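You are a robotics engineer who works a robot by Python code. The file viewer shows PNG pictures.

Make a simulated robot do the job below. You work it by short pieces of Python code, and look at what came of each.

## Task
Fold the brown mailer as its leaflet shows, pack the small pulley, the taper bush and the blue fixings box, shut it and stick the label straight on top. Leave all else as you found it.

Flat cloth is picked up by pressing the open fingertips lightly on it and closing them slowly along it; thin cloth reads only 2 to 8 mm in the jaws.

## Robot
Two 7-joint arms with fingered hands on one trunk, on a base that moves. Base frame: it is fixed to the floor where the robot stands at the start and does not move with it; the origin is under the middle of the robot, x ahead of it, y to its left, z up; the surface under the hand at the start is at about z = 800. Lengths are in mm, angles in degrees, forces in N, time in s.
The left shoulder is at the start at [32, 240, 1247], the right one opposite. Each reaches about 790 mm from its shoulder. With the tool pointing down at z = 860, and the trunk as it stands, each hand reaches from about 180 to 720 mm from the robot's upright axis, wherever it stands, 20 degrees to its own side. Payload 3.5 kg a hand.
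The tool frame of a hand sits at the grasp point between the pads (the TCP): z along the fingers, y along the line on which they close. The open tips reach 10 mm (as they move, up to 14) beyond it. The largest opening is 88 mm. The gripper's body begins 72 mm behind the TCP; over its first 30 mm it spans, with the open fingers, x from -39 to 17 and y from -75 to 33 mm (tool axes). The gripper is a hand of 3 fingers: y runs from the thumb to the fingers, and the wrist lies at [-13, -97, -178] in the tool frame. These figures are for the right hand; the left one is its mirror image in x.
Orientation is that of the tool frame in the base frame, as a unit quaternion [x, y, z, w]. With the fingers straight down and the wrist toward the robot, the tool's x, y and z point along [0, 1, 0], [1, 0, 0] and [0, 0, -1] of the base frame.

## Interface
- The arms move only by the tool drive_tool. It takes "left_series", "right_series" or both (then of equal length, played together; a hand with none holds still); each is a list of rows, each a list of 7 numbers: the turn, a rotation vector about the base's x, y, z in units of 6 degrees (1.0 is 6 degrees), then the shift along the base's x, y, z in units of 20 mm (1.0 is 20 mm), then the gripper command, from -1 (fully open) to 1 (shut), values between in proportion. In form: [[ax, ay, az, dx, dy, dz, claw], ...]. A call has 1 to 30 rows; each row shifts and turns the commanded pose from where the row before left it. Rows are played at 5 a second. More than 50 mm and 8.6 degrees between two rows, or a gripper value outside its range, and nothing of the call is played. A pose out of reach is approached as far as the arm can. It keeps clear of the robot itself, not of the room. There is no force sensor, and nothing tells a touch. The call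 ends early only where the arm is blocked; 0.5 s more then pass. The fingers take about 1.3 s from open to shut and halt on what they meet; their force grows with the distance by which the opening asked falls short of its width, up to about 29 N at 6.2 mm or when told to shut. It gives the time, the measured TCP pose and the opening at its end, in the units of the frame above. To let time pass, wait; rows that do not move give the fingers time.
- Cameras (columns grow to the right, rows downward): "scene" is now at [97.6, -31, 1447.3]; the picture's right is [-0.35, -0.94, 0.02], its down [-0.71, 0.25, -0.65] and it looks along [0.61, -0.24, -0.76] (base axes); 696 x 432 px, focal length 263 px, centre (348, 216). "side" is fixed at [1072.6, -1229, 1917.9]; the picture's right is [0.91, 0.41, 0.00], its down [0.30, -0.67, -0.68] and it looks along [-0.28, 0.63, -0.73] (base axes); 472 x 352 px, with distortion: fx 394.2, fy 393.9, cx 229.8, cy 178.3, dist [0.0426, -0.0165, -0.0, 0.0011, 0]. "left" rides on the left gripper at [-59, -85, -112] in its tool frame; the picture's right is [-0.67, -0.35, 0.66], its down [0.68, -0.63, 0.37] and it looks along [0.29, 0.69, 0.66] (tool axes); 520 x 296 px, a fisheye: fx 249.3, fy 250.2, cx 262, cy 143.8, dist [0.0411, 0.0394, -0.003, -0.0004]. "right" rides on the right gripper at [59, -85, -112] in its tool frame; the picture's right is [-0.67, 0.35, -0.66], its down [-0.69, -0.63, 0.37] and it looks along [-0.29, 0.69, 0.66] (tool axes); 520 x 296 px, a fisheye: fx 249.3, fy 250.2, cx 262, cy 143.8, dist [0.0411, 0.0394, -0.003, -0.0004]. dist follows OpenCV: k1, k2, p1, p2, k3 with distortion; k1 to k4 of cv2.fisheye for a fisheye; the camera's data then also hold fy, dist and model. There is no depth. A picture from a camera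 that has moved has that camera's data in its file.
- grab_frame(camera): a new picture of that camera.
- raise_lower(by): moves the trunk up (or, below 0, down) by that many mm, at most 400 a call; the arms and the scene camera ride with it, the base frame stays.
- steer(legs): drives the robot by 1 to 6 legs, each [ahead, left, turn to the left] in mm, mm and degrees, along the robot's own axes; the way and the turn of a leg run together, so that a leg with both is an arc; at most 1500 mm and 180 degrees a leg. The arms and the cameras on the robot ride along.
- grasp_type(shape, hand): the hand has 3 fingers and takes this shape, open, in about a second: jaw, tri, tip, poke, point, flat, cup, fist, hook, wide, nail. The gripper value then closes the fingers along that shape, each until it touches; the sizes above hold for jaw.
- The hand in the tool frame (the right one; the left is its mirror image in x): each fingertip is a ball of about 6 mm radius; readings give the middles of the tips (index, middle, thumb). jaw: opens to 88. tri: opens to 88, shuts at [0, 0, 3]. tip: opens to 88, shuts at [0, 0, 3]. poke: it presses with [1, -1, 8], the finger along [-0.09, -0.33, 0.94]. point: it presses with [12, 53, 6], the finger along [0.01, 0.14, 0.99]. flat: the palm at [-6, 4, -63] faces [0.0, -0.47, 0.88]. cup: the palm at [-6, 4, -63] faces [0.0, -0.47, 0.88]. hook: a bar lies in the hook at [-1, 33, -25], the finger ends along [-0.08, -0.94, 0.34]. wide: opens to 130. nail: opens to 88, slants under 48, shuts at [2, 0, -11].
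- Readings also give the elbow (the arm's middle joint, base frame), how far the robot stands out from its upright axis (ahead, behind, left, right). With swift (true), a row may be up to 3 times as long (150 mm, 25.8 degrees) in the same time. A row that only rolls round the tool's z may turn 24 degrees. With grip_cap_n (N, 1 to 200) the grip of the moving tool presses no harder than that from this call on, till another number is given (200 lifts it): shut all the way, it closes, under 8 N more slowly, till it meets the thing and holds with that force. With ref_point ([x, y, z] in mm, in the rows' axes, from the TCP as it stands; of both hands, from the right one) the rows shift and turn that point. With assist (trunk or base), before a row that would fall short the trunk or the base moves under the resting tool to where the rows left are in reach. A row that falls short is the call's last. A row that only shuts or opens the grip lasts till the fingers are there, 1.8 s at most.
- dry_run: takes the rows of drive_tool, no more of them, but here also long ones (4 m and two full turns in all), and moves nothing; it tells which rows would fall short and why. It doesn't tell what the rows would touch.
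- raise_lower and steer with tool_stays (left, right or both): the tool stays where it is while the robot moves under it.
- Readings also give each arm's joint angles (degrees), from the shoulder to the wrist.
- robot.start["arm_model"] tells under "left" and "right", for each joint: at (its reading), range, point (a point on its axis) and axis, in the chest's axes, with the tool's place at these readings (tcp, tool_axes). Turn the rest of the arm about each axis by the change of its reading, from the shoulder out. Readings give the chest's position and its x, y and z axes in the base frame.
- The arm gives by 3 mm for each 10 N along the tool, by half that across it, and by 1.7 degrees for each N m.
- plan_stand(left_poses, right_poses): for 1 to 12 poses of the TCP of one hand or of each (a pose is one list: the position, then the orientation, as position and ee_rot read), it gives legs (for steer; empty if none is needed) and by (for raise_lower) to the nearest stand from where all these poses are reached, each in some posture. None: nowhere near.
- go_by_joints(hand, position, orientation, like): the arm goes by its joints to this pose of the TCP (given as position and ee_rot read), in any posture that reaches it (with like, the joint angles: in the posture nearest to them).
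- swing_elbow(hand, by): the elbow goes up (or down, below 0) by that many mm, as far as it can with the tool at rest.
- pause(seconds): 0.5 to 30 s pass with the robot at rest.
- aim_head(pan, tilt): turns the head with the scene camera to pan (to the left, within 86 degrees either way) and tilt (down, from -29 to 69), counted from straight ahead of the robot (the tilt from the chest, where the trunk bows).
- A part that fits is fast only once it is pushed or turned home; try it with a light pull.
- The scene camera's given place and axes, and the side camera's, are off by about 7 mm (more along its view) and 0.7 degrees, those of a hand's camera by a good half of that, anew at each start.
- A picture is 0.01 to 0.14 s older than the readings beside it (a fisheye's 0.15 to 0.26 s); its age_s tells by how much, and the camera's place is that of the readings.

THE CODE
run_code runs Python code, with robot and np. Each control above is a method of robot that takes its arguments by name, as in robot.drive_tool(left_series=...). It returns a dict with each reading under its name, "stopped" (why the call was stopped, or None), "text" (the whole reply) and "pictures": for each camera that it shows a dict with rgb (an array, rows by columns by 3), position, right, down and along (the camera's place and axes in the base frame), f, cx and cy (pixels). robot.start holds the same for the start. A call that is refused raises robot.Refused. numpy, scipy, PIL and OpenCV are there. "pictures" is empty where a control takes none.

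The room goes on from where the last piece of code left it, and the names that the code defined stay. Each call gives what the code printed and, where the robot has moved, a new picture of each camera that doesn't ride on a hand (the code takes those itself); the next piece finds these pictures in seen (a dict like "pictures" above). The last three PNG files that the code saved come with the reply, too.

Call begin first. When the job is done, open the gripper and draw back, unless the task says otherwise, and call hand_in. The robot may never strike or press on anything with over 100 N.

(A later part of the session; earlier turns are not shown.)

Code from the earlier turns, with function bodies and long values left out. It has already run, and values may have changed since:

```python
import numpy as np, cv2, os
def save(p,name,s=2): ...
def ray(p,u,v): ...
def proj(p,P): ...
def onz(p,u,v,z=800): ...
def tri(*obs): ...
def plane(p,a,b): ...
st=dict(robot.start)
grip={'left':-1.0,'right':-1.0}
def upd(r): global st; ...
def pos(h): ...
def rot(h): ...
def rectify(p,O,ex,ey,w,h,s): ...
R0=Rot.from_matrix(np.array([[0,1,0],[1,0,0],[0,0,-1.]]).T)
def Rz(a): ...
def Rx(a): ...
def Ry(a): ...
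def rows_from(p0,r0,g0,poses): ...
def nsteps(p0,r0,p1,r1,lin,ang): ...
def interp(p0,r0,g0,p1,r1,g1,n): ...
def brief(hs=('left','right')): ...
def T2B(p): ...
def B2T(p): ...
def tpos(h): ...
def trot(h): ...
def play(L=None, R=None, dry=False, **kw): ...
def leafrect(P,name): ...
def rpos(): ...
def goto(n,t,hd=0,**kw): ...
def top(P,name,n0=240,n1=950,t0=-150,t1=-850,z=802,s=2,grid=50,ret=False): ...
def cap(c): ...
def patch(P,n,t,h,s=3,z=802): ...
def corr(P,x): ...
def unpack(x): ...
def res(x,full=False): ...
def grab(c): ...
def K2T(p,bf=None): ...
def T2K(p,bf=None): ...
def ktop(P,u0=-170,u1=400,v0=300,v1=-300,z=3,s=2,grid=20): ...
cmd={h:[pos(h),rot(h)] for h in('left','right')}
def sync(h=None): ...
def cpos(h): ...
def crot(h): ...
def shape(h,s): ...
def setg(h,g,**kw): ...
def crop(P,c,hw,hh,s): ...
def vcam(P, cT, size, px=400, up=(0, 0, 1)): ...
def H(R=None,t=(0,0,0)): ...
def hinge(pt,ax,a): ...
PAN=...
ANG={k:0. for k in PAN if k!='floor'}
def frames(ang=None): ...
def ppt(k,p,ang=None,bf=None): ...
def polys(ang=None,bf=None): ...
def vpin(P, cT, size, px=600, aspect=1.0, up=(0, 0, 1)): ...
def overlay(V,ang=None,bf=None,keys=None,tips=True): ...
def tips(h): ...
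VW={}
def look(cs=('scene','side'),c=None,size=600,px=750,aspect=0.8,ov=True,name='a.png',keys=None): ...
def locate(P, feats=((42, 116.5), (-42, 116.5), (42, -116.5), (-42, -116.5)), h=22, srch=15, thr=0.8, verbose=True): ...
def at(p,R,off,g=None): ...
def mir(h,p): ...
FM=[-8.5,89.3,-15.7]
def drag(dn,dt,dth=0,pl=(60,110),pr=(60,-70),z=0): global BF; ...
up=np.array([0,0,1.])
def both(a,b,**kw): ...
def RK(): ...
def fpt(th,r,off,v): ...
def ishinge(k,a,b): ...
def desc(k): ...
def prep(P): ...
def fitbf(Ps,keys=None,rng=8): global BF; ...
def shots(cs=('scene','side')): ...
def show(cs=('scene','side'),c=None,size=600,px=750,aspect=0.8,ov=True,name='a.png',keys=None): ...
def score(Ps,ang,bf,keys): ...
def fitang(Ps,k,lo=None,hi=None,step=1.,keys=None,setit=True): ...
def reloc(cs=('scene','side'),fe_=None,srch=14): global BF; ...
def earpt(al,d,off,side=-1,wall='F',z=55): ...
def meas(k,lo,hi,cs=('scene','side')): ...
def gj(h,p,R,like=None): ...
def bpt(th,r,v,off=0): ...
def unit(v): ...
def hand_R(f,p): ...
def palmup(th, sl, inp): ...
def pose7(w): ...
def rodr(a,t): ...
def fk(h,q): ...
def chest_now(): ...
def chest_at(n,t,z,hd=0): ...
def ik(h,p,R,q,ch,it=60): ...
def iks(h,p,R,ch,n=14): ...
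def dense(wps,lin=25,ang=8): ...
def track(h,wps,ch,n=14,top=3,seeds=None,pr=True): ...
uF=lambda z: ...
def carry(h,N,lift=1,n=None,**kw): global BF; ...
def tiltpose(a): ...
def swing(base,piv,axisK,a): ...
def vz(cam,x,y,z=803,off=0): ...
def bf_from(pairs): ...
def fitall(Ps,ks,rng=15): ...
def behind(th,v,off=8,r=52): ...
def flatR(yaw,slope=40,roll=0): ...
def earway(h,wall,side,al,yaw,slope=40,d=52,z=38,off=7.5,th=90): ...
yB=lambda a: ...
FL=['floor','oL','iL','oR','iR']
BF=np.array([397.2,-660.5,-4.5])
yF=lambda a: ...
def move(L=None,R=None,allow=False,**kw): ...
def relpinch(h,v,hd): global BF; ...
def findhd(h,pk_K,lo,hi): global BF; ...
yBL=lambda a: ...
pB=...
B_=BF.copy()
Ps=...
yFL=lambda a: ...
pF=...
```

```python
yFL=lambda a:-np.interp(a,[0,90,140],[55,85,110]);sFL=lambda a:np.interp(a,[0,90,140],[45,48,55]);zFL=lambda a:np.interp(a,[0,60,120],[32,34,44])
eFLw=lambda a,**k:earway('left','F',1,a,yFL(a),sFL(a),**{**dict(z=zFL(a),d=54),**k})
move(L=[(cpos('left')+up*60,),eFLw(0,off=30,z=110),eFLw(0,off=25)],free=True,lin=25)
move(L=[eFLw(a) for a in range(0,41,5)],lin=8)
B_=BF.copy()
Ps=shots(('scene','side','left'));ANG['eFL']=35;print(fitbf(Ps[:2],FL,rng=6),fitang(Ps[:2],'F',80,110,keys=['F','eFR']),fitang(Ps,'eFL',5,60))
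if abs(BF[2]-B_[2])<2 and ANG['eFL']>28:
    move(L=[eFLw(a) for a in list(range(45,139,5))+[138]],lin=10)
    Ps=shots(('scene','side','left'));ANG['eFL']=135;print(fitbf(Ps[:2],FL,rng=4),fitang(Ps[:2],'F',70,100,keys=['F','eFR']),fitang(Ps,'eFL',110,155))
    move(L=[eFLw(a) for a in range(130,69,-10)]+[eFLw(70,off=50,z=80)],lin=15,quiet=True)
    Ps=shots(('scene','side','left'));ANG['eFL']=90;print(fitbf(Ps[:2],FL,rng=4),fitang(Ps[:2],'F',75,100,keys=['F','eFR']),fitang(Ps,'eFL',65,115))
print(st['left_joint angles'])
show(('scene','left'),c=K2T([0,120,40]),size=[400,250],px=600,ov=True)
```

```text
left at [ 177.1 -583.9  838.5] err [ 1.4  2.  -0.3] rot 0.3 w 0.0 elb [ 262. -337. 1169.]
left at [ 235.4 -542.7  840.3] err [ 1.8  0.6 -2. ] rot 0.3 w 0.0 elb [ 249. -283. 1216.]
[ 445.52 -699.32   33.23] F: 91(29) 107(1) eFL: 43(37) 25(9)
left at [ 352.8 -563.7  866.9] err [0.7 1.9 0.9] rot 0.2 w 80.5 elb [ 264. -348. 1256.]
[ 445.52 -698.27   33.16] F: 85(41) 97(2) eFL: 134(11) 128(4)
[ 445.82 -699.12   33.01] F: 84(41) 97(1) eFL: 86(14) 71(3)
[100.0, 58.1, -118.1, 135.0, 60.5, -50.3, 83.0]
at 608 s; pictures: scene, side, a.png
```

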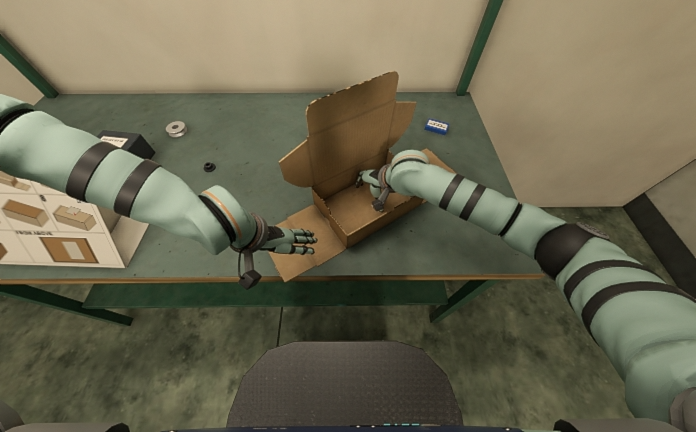

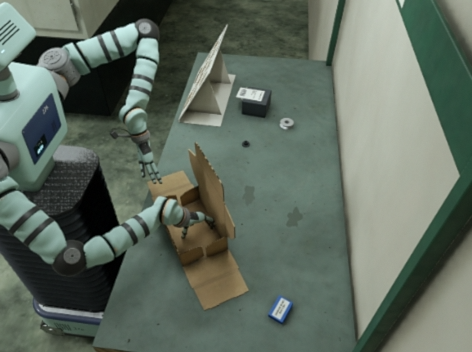

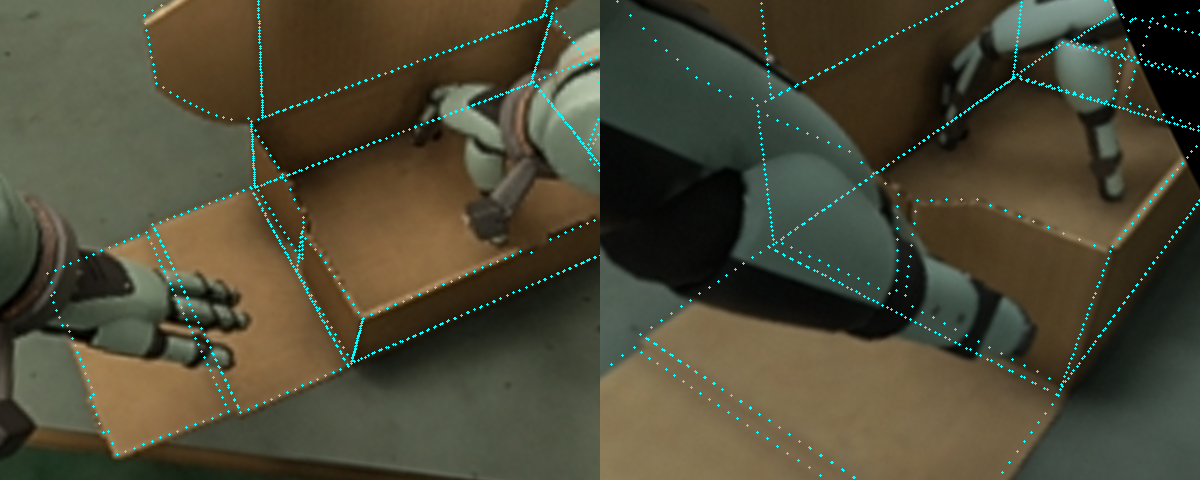

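```python
move(L=[eFLw(70,off=15)]+[eFLw(a) for a in list(range(80,146,5))+[147]],lin=12)
move(L=[eFLw(a) for a in range(130,69,-10)]+[eFLw(70,off=60,z=100)],lin=15,quiet=True)
Ps=shots(('scene','side','left'));ANG['eFL']=90;print(fitbf(Ps[:2],FL,rng=4),fitang(Ps[:2],'F',75,100,keys=['F','eFR']),fitall(Ps,['eFL','eBL','eFR','eBR','B'],12))
show(('scene','left'),c=K2T([0,120,40]),size=[400,250],px=600,ov=True)
```

```text
left at [ 356.  -572.9  864.9] err [ 1.   0.4 -1.5] rot 0.2 w 0.0 elb [ 267. -356. 1255.]
[ 445.02 -699.92   33.1 ] F: 82(39) 97(1) eFL: 91(11) 78(6) | eBL: 96(18) | eFR: 96(3) 84(-0) | eBR: 95(4) 88(1) | B: 91(175)
at 616 s; pictures: scene, side, a.png
```

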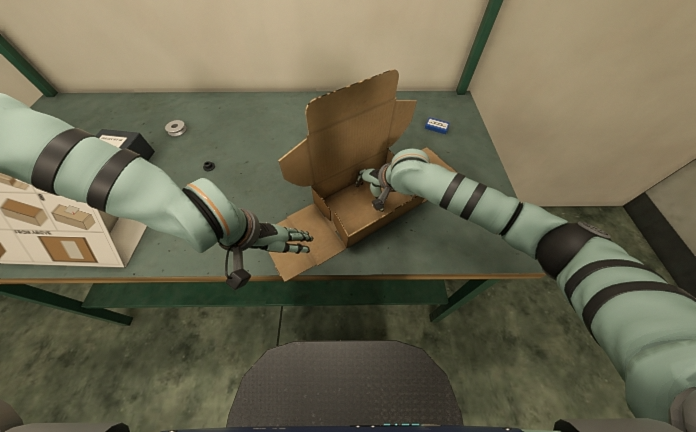

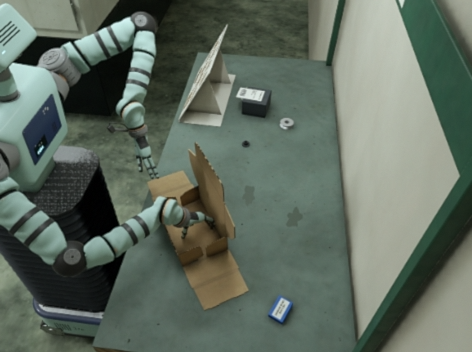

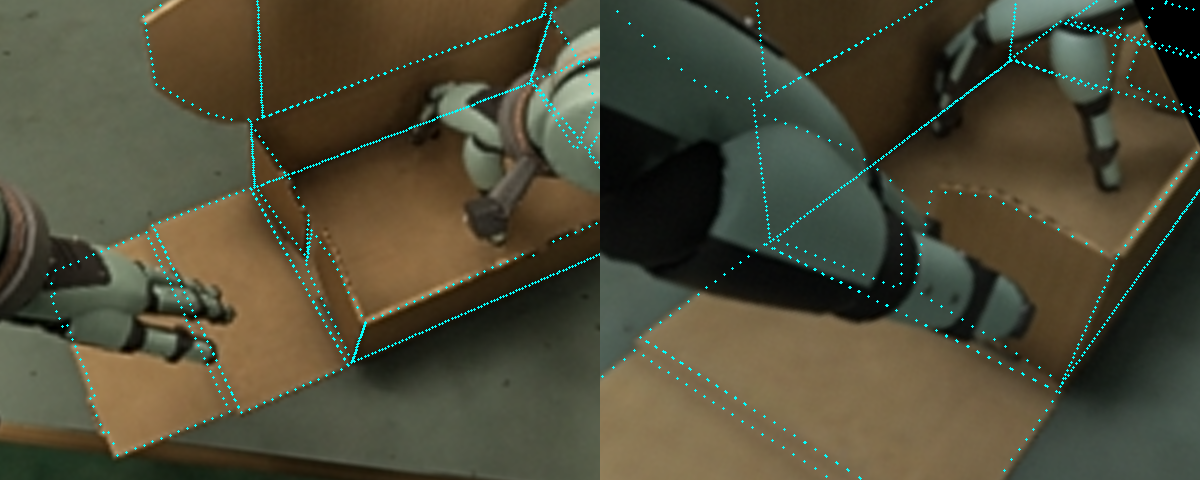

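```python
move(L=[(cpos('left')+[-10,60,40],)],quiet=True,free=True)
move(R=[(cpos('right')+up*10+RK().apply([-5,0,0]),),(K2T([-5,-20,35]),None,0.0),(K2T([-10,-28,110]),),(K2T([-85,-28,110]),),(K2T([-85,-28,57]),),(K2T([-79,-28,57]),)],free=True,lin=20)
setg('right',1,grip_cap_n=20)
carry('right',[398,-705,37])
ANG['F']=90;Ps=findhd('right',(-79,-28),25,45)
setg('right',0.0)
move(R=[(cpos('right')+up*55,),(K2T([-10,-55,112]),RK()*R0,0.0),(K2T([-8,-55,35]),),(K2T([8,-55,20]),None,-1),(K2T([18,-55,18]),)],free=True,lin=20)
move(R=[(K2T([18,-55,7.5]),)],lin=5)
Ps=shots(('scene','side'));print(fitbf(Ps,FL,rng=3),fitall(Ps,['F','B'],10))
def spt(g,r,off,u,side=1):
    t=np.radians(g);return K2T([u,side*(123+r*np.cos(t)+off*np.sin(t)),1.5+r*np.sin(t)-off*np.cos(t)])
def ipt(ph,r,off,u,side=1):
    t=np.radians(ph);hv=123-6.5*np.sin(t/2);hz=78.5+6.5*np.cos(t/2)
    return K2T([u,side*(hv-r*np.sin(t)+off*np.cos(t)),hz+r*np.cos(t)+off*np.sin(t)])
FML=mir('left',FM)
pS=[at(K2T([-35,315,60]),flatR(-90,30),FML),at(K2T([-35,315,-22]),flatR(-90,30),FML),at(K2T([-35,267,-22]),flatR(-90,30),FML)]+[at(spt(g,138,8,-20),flatR(-90,30),FML) for g in (10,45,90)]+[at(ipt(p,50,8,0),flatR(-90,45),FML) for p in (45,90,120)]
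move(L=pS,dry=True,lin=60,ang=20)
```

```text
right at [ 394.5 -769.2  855.1] err [ 0.3 -2.7 -1.9] rot 0.4 w 43.1 elb [  150. -1066.  1047.]
right at [ 352.5 -776.3  854.6] err [ 0.5 -0.5 -1.7] rot 0.4 w 0.0 elb [  129. -1090.  1047.]
BF [ 398.23 -705.18   35.15]
right at [ 444.  -739.9  817.7] err [-0.6 -0.2 -0.3] rot 0.3 w 82.0 elb [  182. -1016.  1031.]
right at [ 443.9 -740.4  810.8] err [-0.7 -0.6  3.3] rot 1.0 w 81.3 elb [  176. -1015.  1025.]
[ 400.63 -704.68   36.05] F: 85(56) | B: 91(132)
left hand would fall short: row 1, 2, 3, 4, 5 (row 1: joint 3, 4 at its end (1 is at the shoulder); short by 46.0 mm and 6.0 degrees; another posture of the arm reaches the last pose; with assist the robot looks for a place from which the rows are in reach)
left fingertips at the last pose, as now bent (base frame): [[511.0, -531.0, 870.0], [525.0, -518.0, 861.0], [475.0, -533.0, 896.0]]
at 632 s; pictures: scene, side
```

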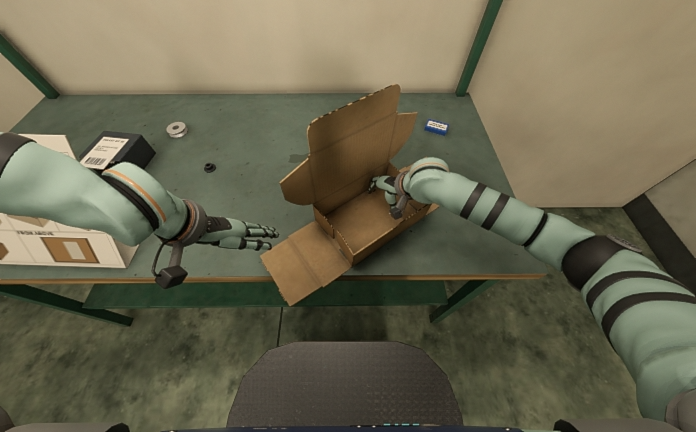

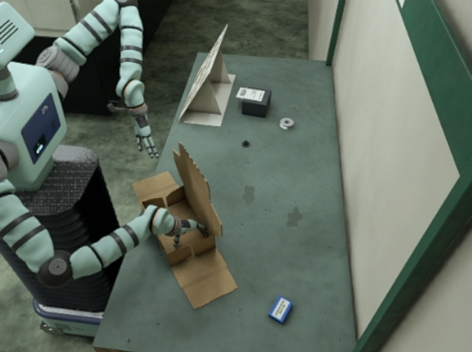

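```python
pS=[at(K2T([-35,315,20]),flatR(-90,30),FML)]+pS[1:]
res_=track('left',pS,chest_now(),n=30,top=4);print(st['left_joint angles'])
JM=np.array([-2,49.3,2.5])
ptip=cpos('right')+crot('right').apply(JM)
move(R=[at(ptip,RK()*Ry(a)*R0,JM) for a in (3,6,9)],ang=3)
Ps=shots(('scene','side'));print(fitbf(Ps,FL,rng=3),fitall(Ps,['F','B'],10),T2K(tips('right')))
```

```text
True 2 q0 [-29.  32.  -2. 136.  75. -79. -20.] q1 [  23.    3.  -20.  113.   71. -135.   33.] elb [-203. -410.  894.] [ 114. -253.  974.]
True 2 q0 [-29.  32.  -2. 136.  75. -79. -20.] q1 [  23.    3.  -20.  113.   71. -135.   33.] elb [-203. -409.  894.] [ 114. -251.  974.]
True 2 q0 [-29.  40.  -6. 136.  72. -71. -17.] q1 [  24.    4.  -21.  113.   71. -135.   33.] elb [-192. -407.  895.] [ 114. -216.  995.]
True 2 q0 [-28.  48. -10. 136.  69. -63. -13.] q1 [  24.    4.  -21.  113.   71. -134.   33.] elb [-177. -406.  895.] [ 115. -188. 1016.]
[121.7, 73.9, -137.2, 143.9, 67.0, -38.7, 66.6]
right at [ 446.4 -739.3  820.4] err [0.6 0.5 5.3] rot 1.4 w 81.6 elb [  198. -1002.  1044.]
[ 400.03 -704.68   36.12] F: 85(62) 75(-26) | B: 84(123) 92(6) [[ 66.52 -50.2   11.47]
 [ 64.81 -64.3    9.89]
 [-32.07 -55.28  26.36]]
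at 635 s; pictures: scene, side
```

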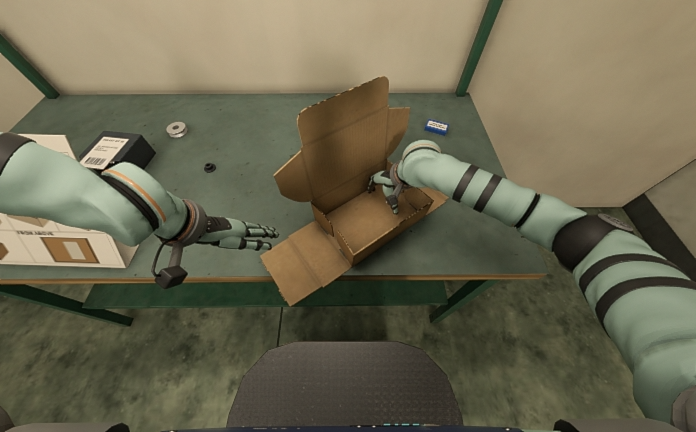

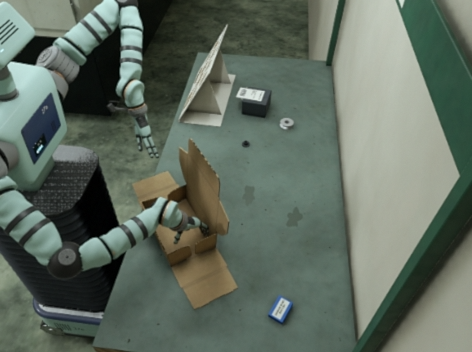

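```python
c0=[x for x in cmd['right']]
r=upd(robot.steer(legs=[[-60,0,0]],tool_stays='right'));sync('left');print(rpos(),tpos('right'),B2T(c0[0]),[l for l in r['text'].split('\n') if 'short' in l])
res_=track('left',pS,chest_now(),n=30,top=3)
Ps=shots(('scene','side'));print(fitbf(Ps,FL,rng=3),fitall(Ps,['F','B'],10),T2K(tips('right')))
w=at(K2T([-35,330,90]),flatR(-90,30),FML)
gj('left',w[0],w[1],like=[float(x) for x in res_[0][2]])
move(L=pS,dry=True,lin=60,ang=20)
```

```text
[-151.54 -641.87    0.2 ] [ 446.11 -739.74  818.6 ] [ 445.84 -739.85  815.09] []
True 12 q0 [-16.  18.   4. 129.  79. -99. -17.] q1 [  34.    9.  -22.  100.   71. -122.   28.] elb [-207. -385.  902.] [  90. -308.  964.]
True 12 q0 [-17.  31.  -2. 129.  77. -86. -14.] q1 [  38.   17.  -29.  100.   75. -114.   31.] elb [-204. -348.  919.] [ 106. -251.  989.]
True 12 q0 [-16.  41.  -8. 129.  75. -75. -11.] q1 [  41.   23.  -35.  100.   77. -108.   33.] elb [-193. -326.  937.] [ 117. -209. 1010.]
[ 403.03 -704.68   36.48] F: 84(50) | B: 86(120) 94(-3) [[ 63.26 -49.1    9.56]
 [ 62.73 -63.4    8.73]
 [-35.34 -53.31  24.66]]
left [ 116.94 -392.5   873.  ] [-15.9, 31.8, 7.4, 140.5, 89.9, -101.0, -1.1] [-191. -243.  950.]
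every row is in reach
left fingertips at the last pose, as now bent (base frame): [[512.0, -532.0, 871.0], [526.0, -519.0, 862.0], [476.0, -534.0, 898.0]]
at 648 s; pictures: scene, side
```

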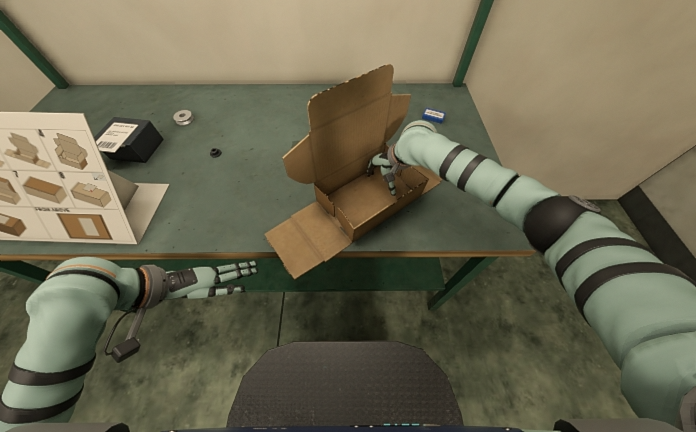

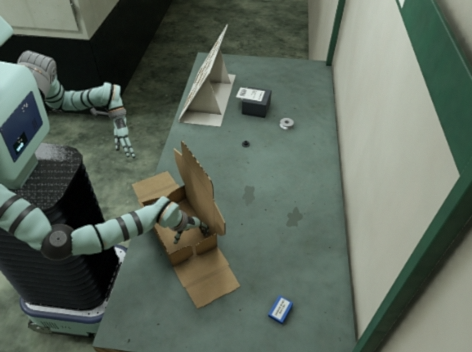

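```python
BF=np.array([401.5,-704.7,36.3])
move(L=[at(K2T([-35,320,20]),flatR(-90,30),FML),at(K2T([-35,318,-22]),flatR(-90,30),FML)],free=True,lin=20)
move(L=[at(K2T([-35,266,-22]),flatR(-90,30),FML)],lin=12)
move(L=[at(spt(g,np.interp(g,[0,20,50],[142,140,132]),8,np.interp(g,[0,15,50],[-35,-35,0])),flatR(-90,30),FML) for g in np.arange(0,51,2.5)],lin=10)
Ps=shots(('scene','side'));ANG['oL']=48;print(fitbf(Ps,['floor','oR','iR','F'],rng=5),fitall(Ps,['oL','sL','B','F'],15),T2K(tips('right')))
show(('scene','side'),c=K2T([0,130,60]),size=[450,450],px=700,ov=True)
```

```text
left at [ 127.1 -404.7  761. ] err [ 1.7 -2.4 -0.2] rot 0.1 w 0.0 elb [-211. -315.  920.]
left at [ 156.7 -445.7  762.5] err [ 0.5 -1.4  1.3] rot 0.2 w 0.0 elb [-175. -330.  900.]
left at [ 216.4 -466.6  880.6] err [ 1.2 -1.1 -0.1] rot 0.1 w 0.0 elb [ -62. -288.  910.]
[ 409.25 -700.7    35.4 ] oL: 45(39) 36(-3) | sL: 11(37) | B: 92(155) | F: 84(89) 69(1) [[ 57.4  -46.45  11.  ]
 [ 56.92 -59.95  10.52]
 [-41.23 -52.13  25.41]]
at 660 s; pictures: scene, side, a.png
```

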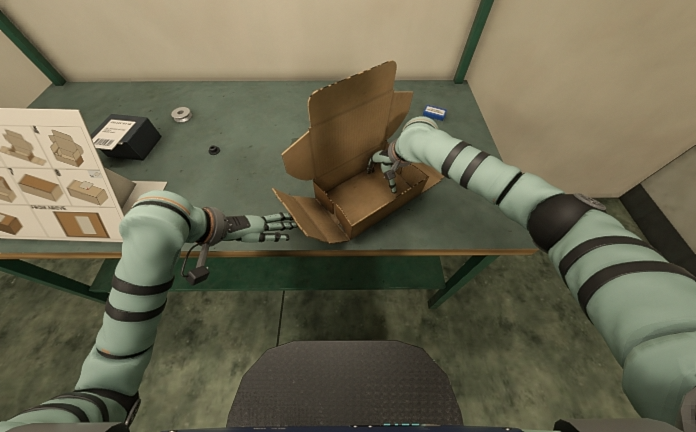

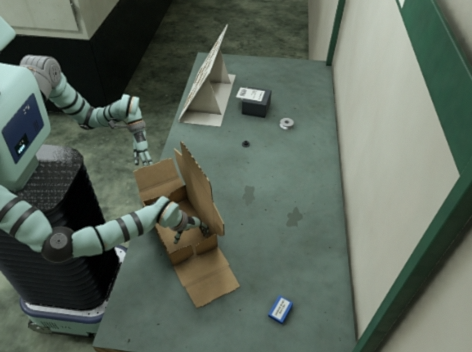

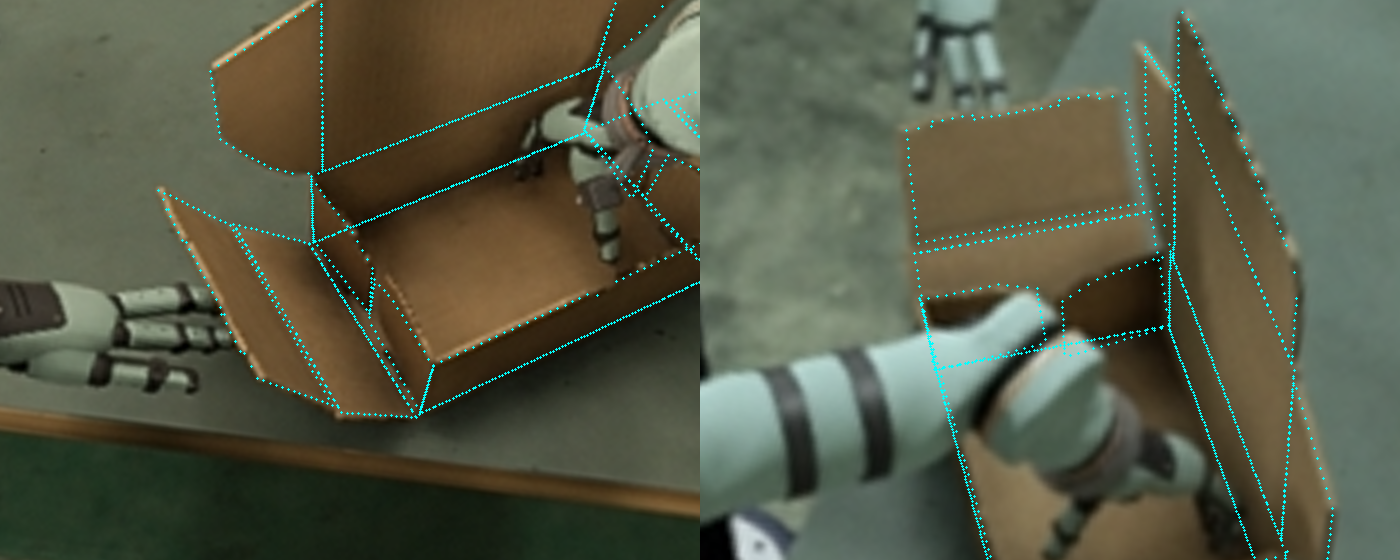

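```python
ptip=cpos('right')+crot('right').apply(JM)-up*1.5
move(R=[at(ptip,RK()*Ry(a)*R0,JM) for a in (9,12,15,17)],ang=3)
Ps=shots(('scene','side'));print(fitbf(Ps,['floor','oR','iR','F','eFR'],rng=5),fitall(Ps,['oL','sL','B'],10),T2K(tips('right')))
B_=BF.copy()
move(L=[at(spt(g,np.interp(g,[50,90],[132,125]),np.interp(g,[50,90],[8,4]),5),flatR(-90,30),FML) for g in np.arange(52.5,91,2.5)],lin=10)
Ps=shots(('scene','side'));ANG['oL']=85;print(fitbf(Ps,['floor','oR','iR','F','eFR'],rng=5),fitall(Ps,['oL','sL','B','F'],15),T2K(tips('right')))
show(('scene','side'),c=K2T([0,110,70]),size=[400,400],px=700,ov=True)
```

```text
right at [ 448.1 -736.5  825.8] err [1.  1.8 5.6] rot 1.7 w 81.6 elb [ 181. -934. 1071.]
[ 408.  -701.2   36.3] oL: 44(44) 54(1) | sL: 9(25) 20(-2) | B: 85(144) [[ 59.33 -48.06  10.28]
 [ 58.51 -61.76   8.66]
 [-36.44 -51.1   38.31]]
left at [ 278.2 -530.3  909.3] err [ 1.  -1.2 -0.4] rot 0.2 w 80.5 elb [  25. -324.  927.]
[ 408.25 -702.7    36.75] oL: 91(59) | sL: 8(53) | B: 86(114) 95(7) | F: 84(63) 69(-9) [[ 57.6  -47.55  10.14]
 [ 56.92 -60.74   8.93]
 [-38.11 -50.08  38.46]]
at 672 s; pictures: scene, side, a.png
```

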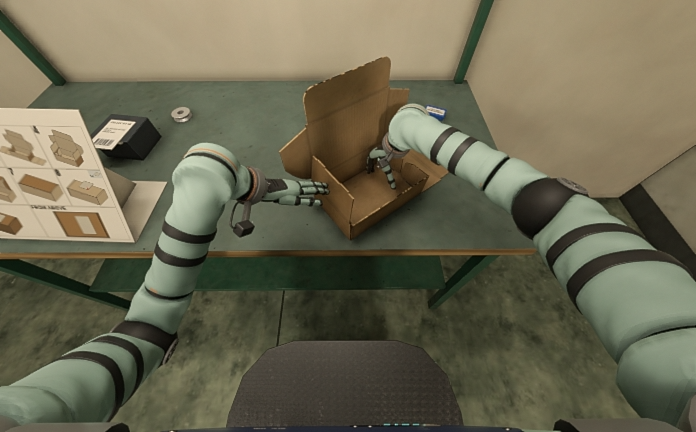

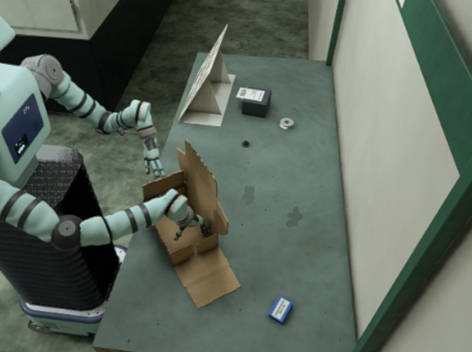

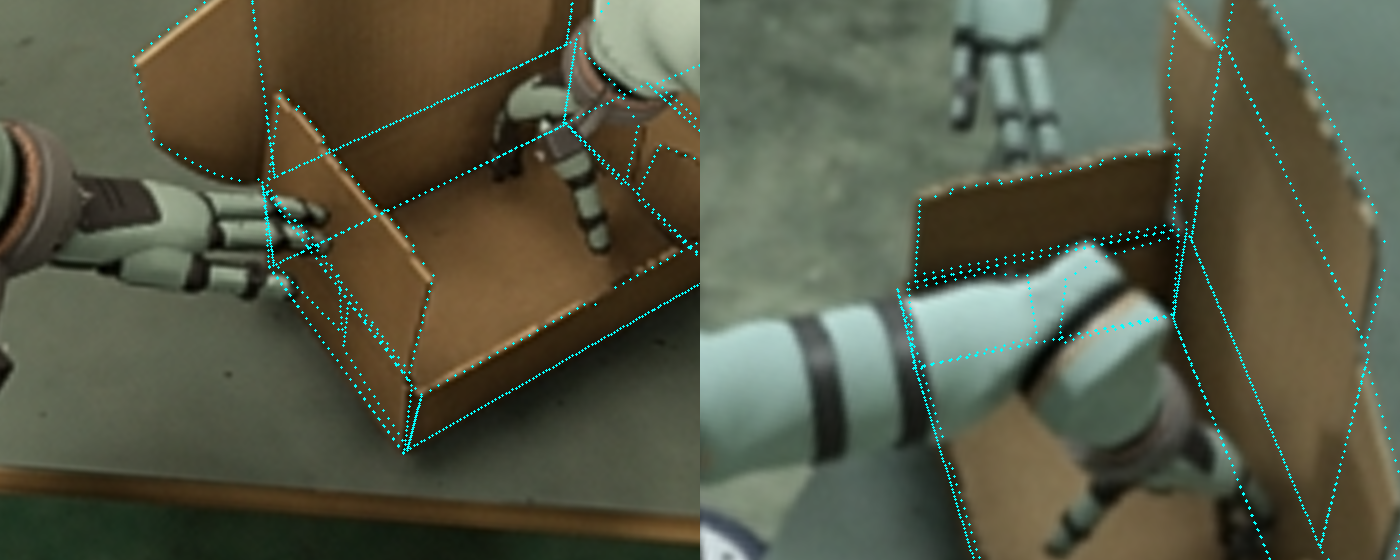

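```python
def fitroll(Ps,s,lo,hi):
    xs=np.arange(lo,hi+.1,1.5);sc=[score(Ps,{'s'+s:x/2,'i'+s:x/2},BF,['i'+s]) for x in xs];x=xs[int(np.argmax(sc))];ANG['s'+s]=ANG['i'+s]=x/2;return f'roll{s} {x} ({max(sc)-np.median(sc):.0f})'
slp=lambda p:np.interp(p,[0,90,125],[30,45,55])
move(L=[at(ipt(p,52,7.5,5),flatR(-90,slp(p)),FML) for p in np.arange(12,71,4)],lin=8)
Ps=shots(('scene','side','left'));print(fitbf(Ps[:2],['floor','oR','iR','F','eFR'],rng=4),fitang(Ps,'oL',80,110,keys=['oL']),fitroll(Ps,'L',30,100),fitall(Ps[:2],['B','F'],8))
show(('scene','left'),c=K2T([0,110,70]),size=[350,250],px=700,ov=True)
```

```text
left at [ 309.4 -573.5  912.8] err [ 2.4 -0.6  1.4] rot 0.3 w 80.5 elb [  93. -356.  958.]
[ 410.9  -702.95   36.52] oL: 89(30) 106(1) rollL 67.5 (34) B: 89(76) 81(-7) | F: 82(28)
at 680 s; pictures: scene, side, a.png
```

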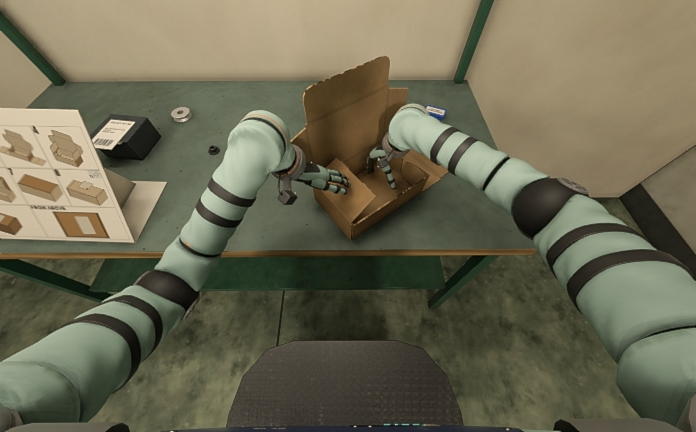

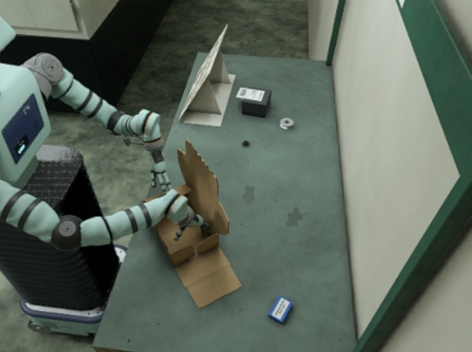

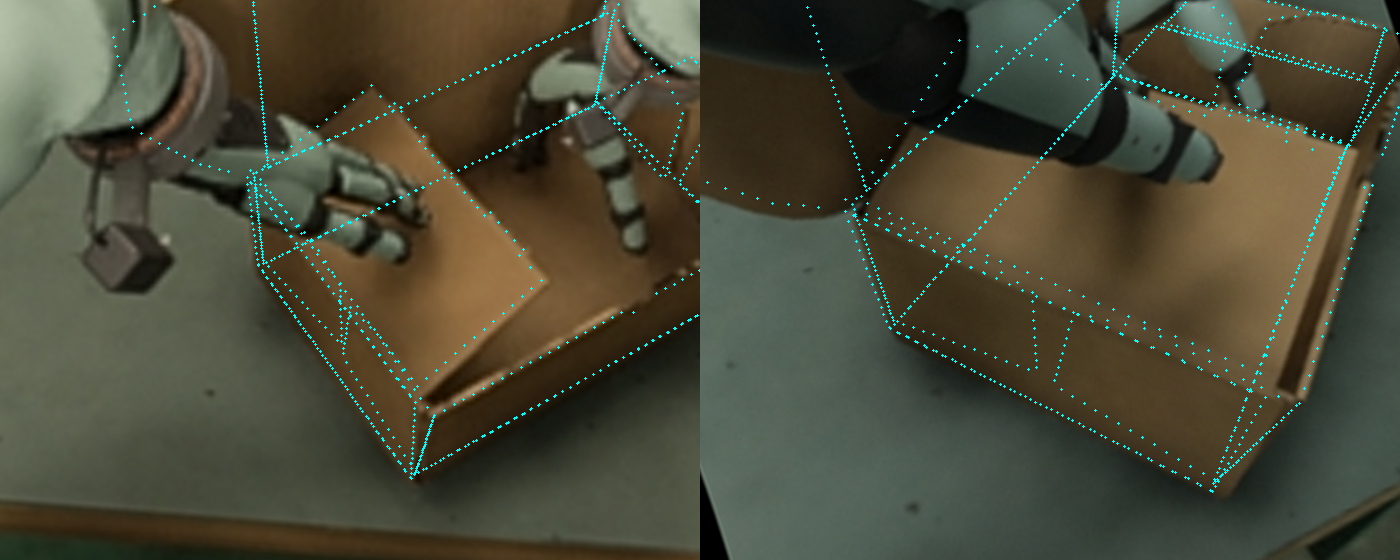

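```python
for _ in range(2):
    print(fitbf(Ps,None,rng=6),fitall(Ps,['B','F'],6),fitang(Ps,'oL',84,100,keys=['oL','iL']),fitroll(Ps,'L',55,85))
move(L=[at(ipt(p,52,7.5,5),flatR(-90,slp(p)),FML) for p in np.arange(74,127,4)],lin=8)
Ps=shots(('scene','side','left'));print(fitroll(Ps,'L',100,140),fitbf(Ps,None,rng=4),fitang(Ps,'oL',80,110,keys=['oL']),fitroll(Ps,'L',100,140),fitall(Ps,['B','F'],8))
show(('scene','left'),c=K2T([0,110,60]),size=[350,250],px=700,ov=True)
```

```text
[ 410.2  -702.45   37.39] B: 88(124) | F: 82(46) oL: 90(47) rollL 65.5 (23)
[ 409.7  -702.45   37.18] B: 88(124) | F: 82(43) oL: 90(56) rollL 67.0 (21)
left at [ 312.1 -578.3  880.7] err [ 1.1 -0.1  1.3] rot 0.3 w 80.5 elb [ 115. -378.  975.]
rollL 133.0 (6) [ 407.05 -701.15   37.5 ] oL: 88(40) 110(-2) rollL 122.5 (14) B: 88(106) 95(0) | F: 86(48)
at 688 s; pictures: scene, side, a.png
```

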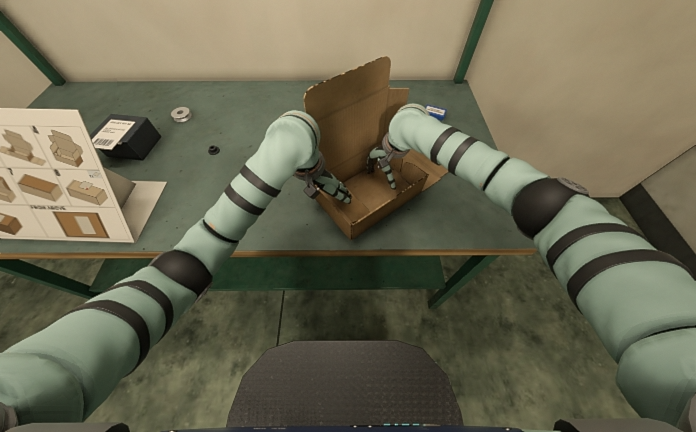

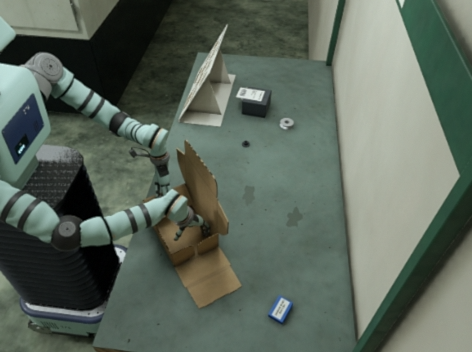

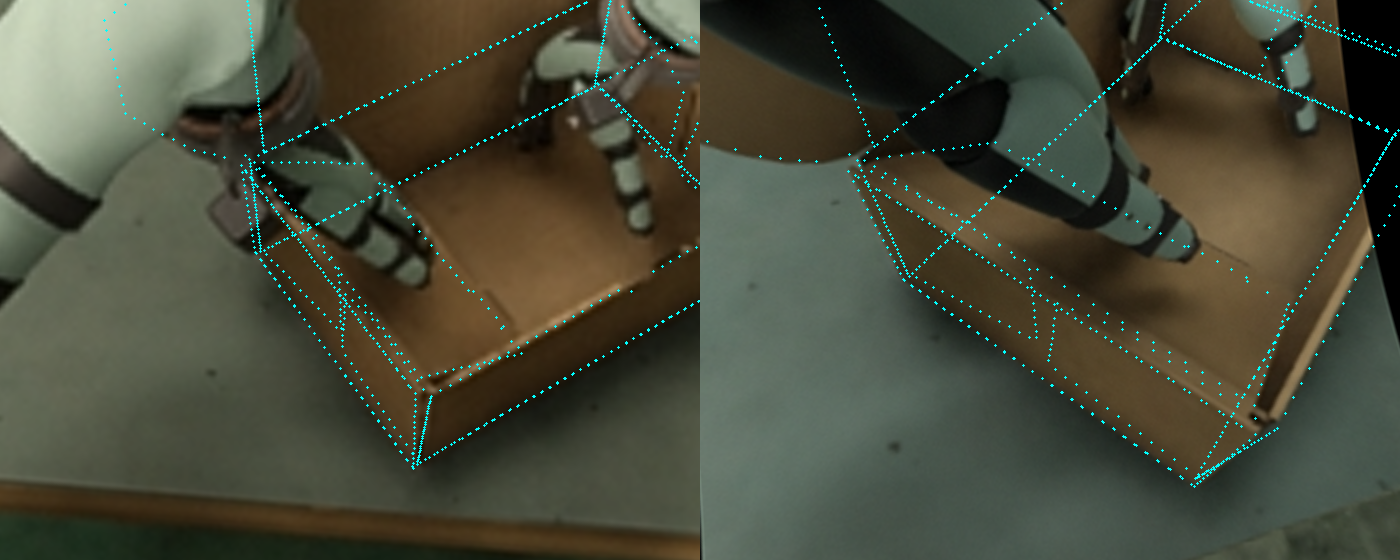

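```python
move(L=[at(ipt(p,52,7.5,5),flatR(-90,slp(p)),FML) for p in np.arange(120,59,-10)]+[at(K2T([5,105,135]),flatR(-90,40),FML),at(K2T([0,150,165]),flatR(-90,40),FML)],lin=10)
shape('left','jaw')
Ps=shots(('scene','side','left'))
best=max((score(Ps,{'oL':o,'sL':x/2,'iL':x/2},BF,['oL','iL']),o,x) for o in range(50,92,3) for x in range(66,112,3));print(best)
ANG['oL']=best[1];ANG['sL']=ANG['iL']=best[2]/2
print(fitbf(Ps,None,rng=4),fitang(Ps,'oL',50,95),fitroll(Ps,'L',60,110),fitall(Ps,['B','F'],8))
show(('scene','left'),c=K2T([0,110,60]),size=[350,300],px=700,ov=True)
```

```text
left at [ 254.6 -514.4  963.8] err [ 0.8  1.  -0.1] rot 0.2 w 80.5 elb [  79. -284.  975.]
(np.float64(174.42323046691052), 71, 84)
[ 407.3  -701.95   37.66] oL: 69(199) 57(14) rollL 85.5 (45) B: 88(179) 95(-14) | F: 85(32)
at 697 s; pictures: scene, side, a.png
```

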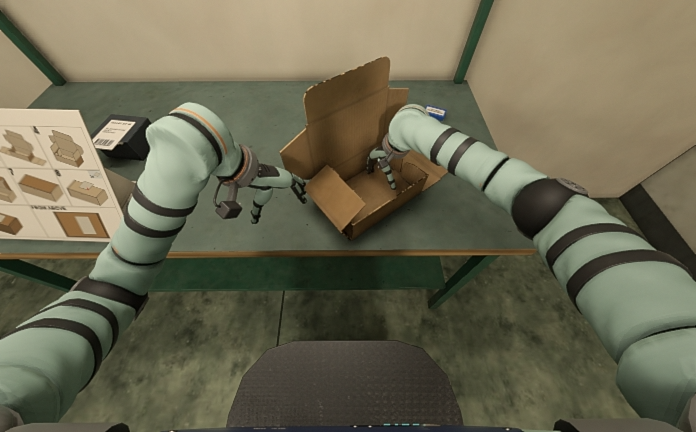

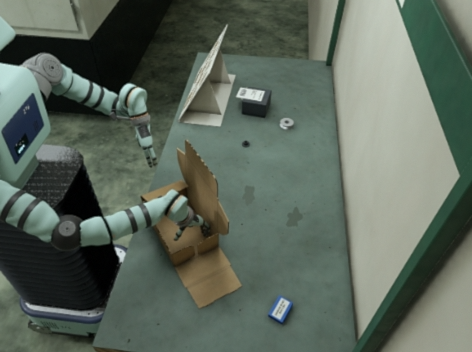

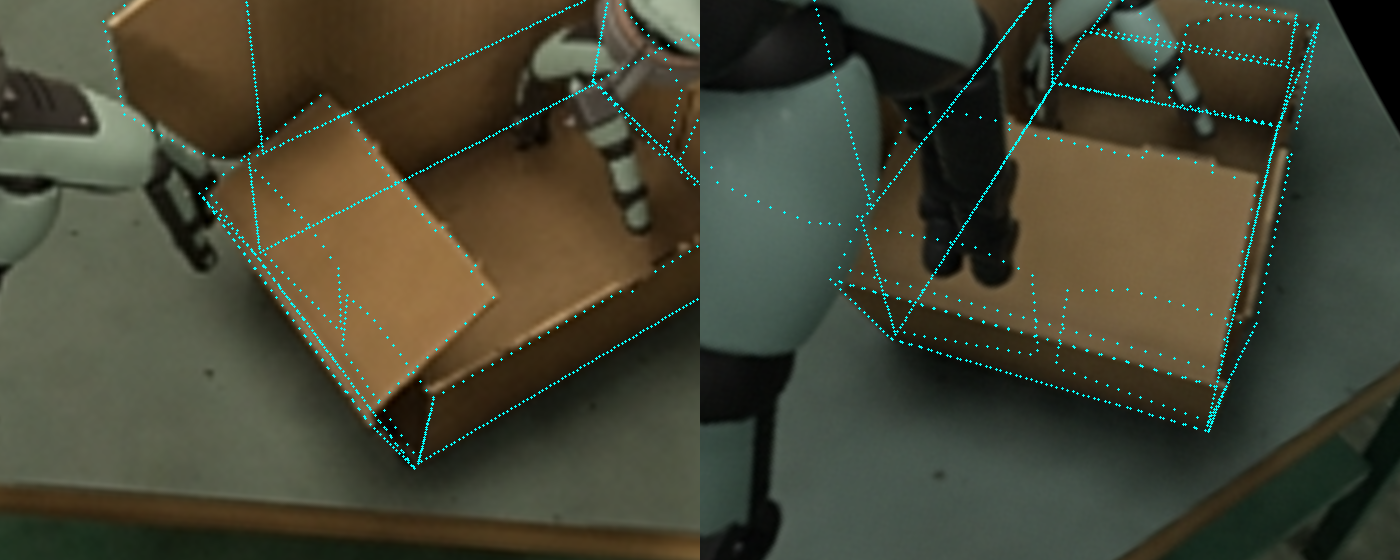

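```python
def jawway(Fp,Tv,side=1,u=0,tilt=0):
    # Fp=(v,z) finger tip centre (|v|), thumb at |v|=Tv on the tool's y line
    t=np.radians(tilt);D=min(100,(Tv-Fp[0])/np.cos(t));g=float(np.clip(1-(D-12.5)/44,-1,1))
    R=RK()*Rz(-90*side)*Ry(-tilt)*R0
    return at(K2T([u,side*Fp[0],Fp[1]]),R,[0,D/2,3],g)
def Fphi(ph,r,off=7.5):
    p=T2K(ipt(ph,r,off,0));return (p[1],p[2])
rr=lambda p:np.interp(p,[90,140,180],[52,50,44]);tv=lambda p:np.interp(p,[90,110,135,180],[175,165,132.5,131.5])
move(L=[jawway((104,135),210),jawway((104,116),210)],free=True,lin=20)
wp=[jawway((103,108),210),jawway((90,102),200),jawway((78,96),190)]+[jawway(Fphi(p,rr(p)),tv(p)) for p in np.arange(90,151,4)]
move(L=wp,lin=7)
print(T2K(tips('left')))
Ps=shots(('scene','side','left'));ANG['oL']=90;print(fitroll(Ps,'L',125,170),fitbf(Ps,None,rng=4),fitang(Ps,'oL',75,100,keys=['oL']),fitall(Ps,['B','F'],8))
show(('scene','side','left','right'),c=K2T([0,110,50]),size=[300,300,250,300],px=600,ov=False)
```

```text
left at [ 315.7 -580.5  918.2] err [ 2.5 -0.5 -0.8] rot 0.3 w 82.4 elb [  64. -361.  938.]
left at [ 341.  -617.6  846.4] err [ 0.3 -2.   1.5] rot 0.3 w 25.5 elb [  68. -372.  938.]
[[ -4.66  82.06  41.75]
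 [  9.14  82.04  42.84]
 [ -2.18 125.38  43.47]]
rollL 131.0 (4) [ 410.25 -705.15   37.5 ] oL: 90(30) 96(28) B: 89(83) 96(-14) | F: 87(46)
at 708 s; pictures: scene, side, a.png
```

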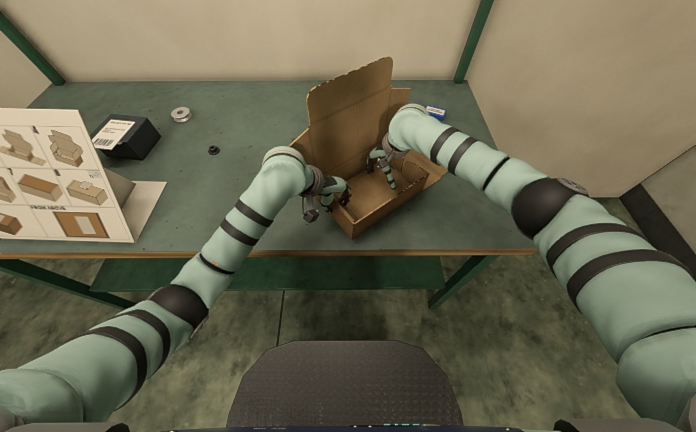

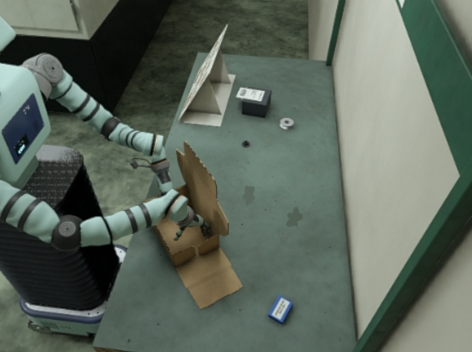

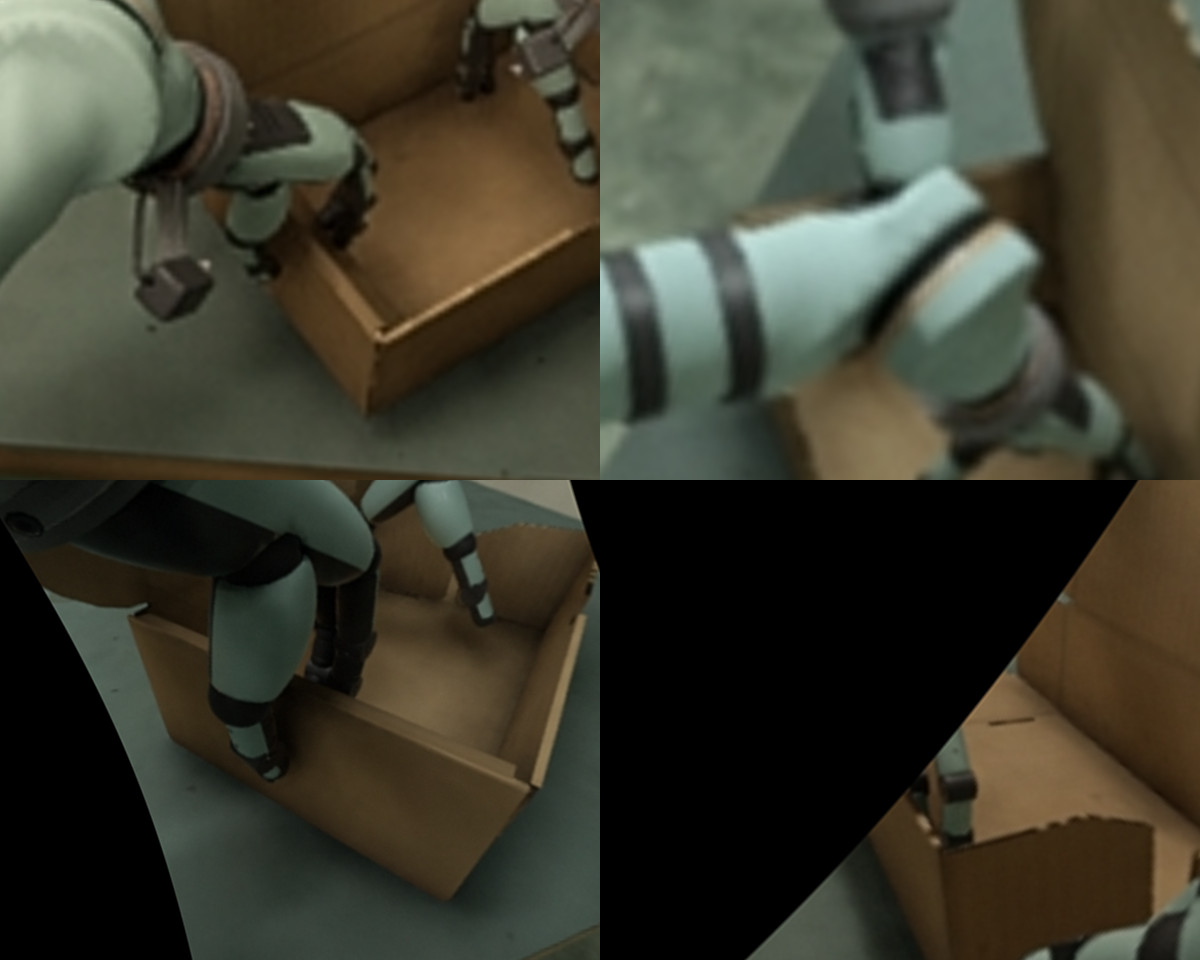

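```python
ANG['sL']=ANG['iL']=75
from scipy.optimize import minimize
def fitjoint(Ps,ks,keys=None,bf=True,step=2.):
    global BF
    keys=keys or list(PAN)
    def f(x): return -score(Ps,dict(zip(ks,x[3:])),x[:3] if bf else BF,keys)
    x0=np.r_[BF,[ANG[k] for k in ks]];S=np.vstack([x0]+[x0+np.eye(len(x0))[i]*(step if i!=2 else step*.4) for i in range(len(x0))])
    r=minimize(f,x0,method='Nelder-Mead',options=dict(initial_simplex=S,maxfev=220,xatol=.2,fatol=.3))
    if bf: BF=r.x[:3].copy()
    for k,v in zip(ks,r.x[3:]): ANG[k]=float(v)
    return f'BF {BF.round(1)} '+' '.join(f'{k}={ANG[k]:.1f}' for k in ks)+f' sc {-r.fun:.0f}'
Ps=[VW['scene0'],VW['side0'],VW['left0'],VW['right0']]
for o in (90,95):
    BF=np.array([408.5,-703,37.5]);ANG['oL']=o;print(fitjoint(Ps,['oL','F','B']),T2K(tips('left')[2]))
show(('scene','left'),c=K2T([0,110,50]),size=[300,250],px=700,ov=True)
```

```text
BF [ 411.1 -704.5   37.7] oL=90.0 F=86.2 B=89.1 sc 745 [ -3.7  129.71  43.47]
BF [ 411.4 -704.    37.5] oL=96.0 F=85.8 B=89.3 sc 715 [ -4.42 129.54  43.47]
at 708 s; pictures: a.png
```

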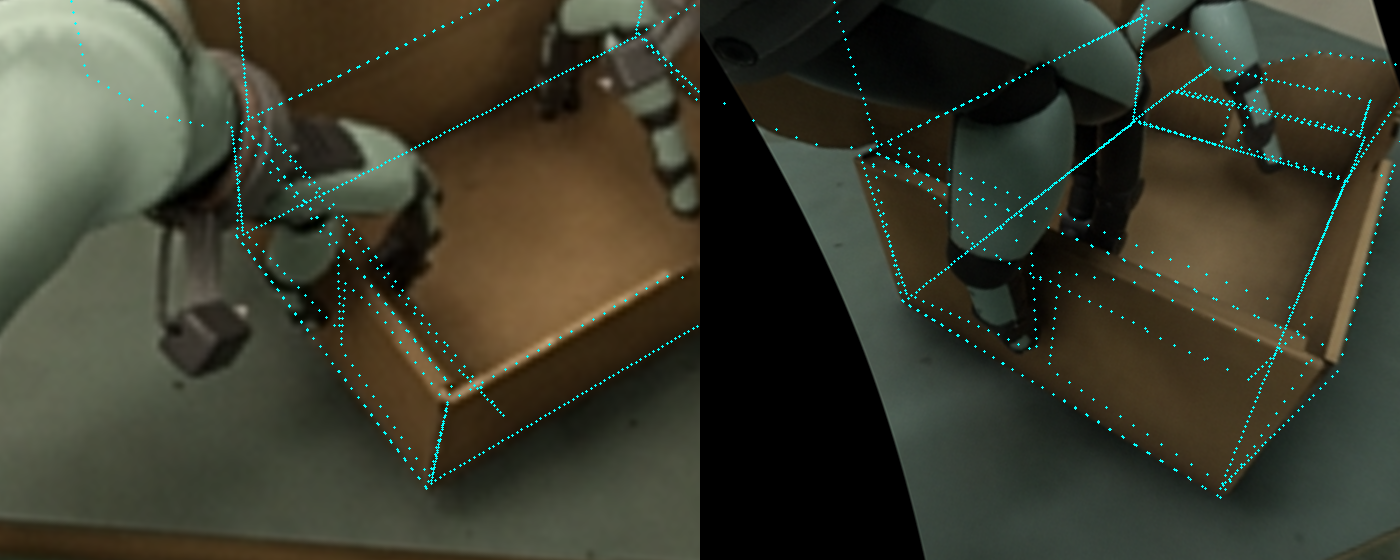

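```python
BF=np.array([411.1,-704.5,37.7]);ANG['oL']=90;ANG['sL']=90;ANG['iL']=60
print(T2K(cpos('left')),grip)
wp=[jawway((fv,z),131,u=-1) for fv,z in [(88,41),(91,40),(94,39),(97,38),(100,38),(103,38),(106,38),(109,38),(111,38)]]
move(L=wp,lin=5)
upd(robot.pause(seconds=0.6))
print(T2K(tips('left')),st['left_width'])
shots(('scene','side','left'));show(('scene','left'),c=K2T([0,110,50]),size=[300,250],px=600,ov=False)
```

```text
[ -1.38 113.41  44.93] {'left': 0.23430965759252553, 'right': -1.0}
left at [ 336.7 -607.5  841.3] err [0.4 1.8 0.3] rot 0.2 w 0.8 elb [  61. -364.  938.]
[[ -6.38 111.49  37.62]
 [  9.03 112.23  39.71]
 [ -0.9  128.27  40.39]] 0.0
at 720 s; pictures: scene, side, a.png
```

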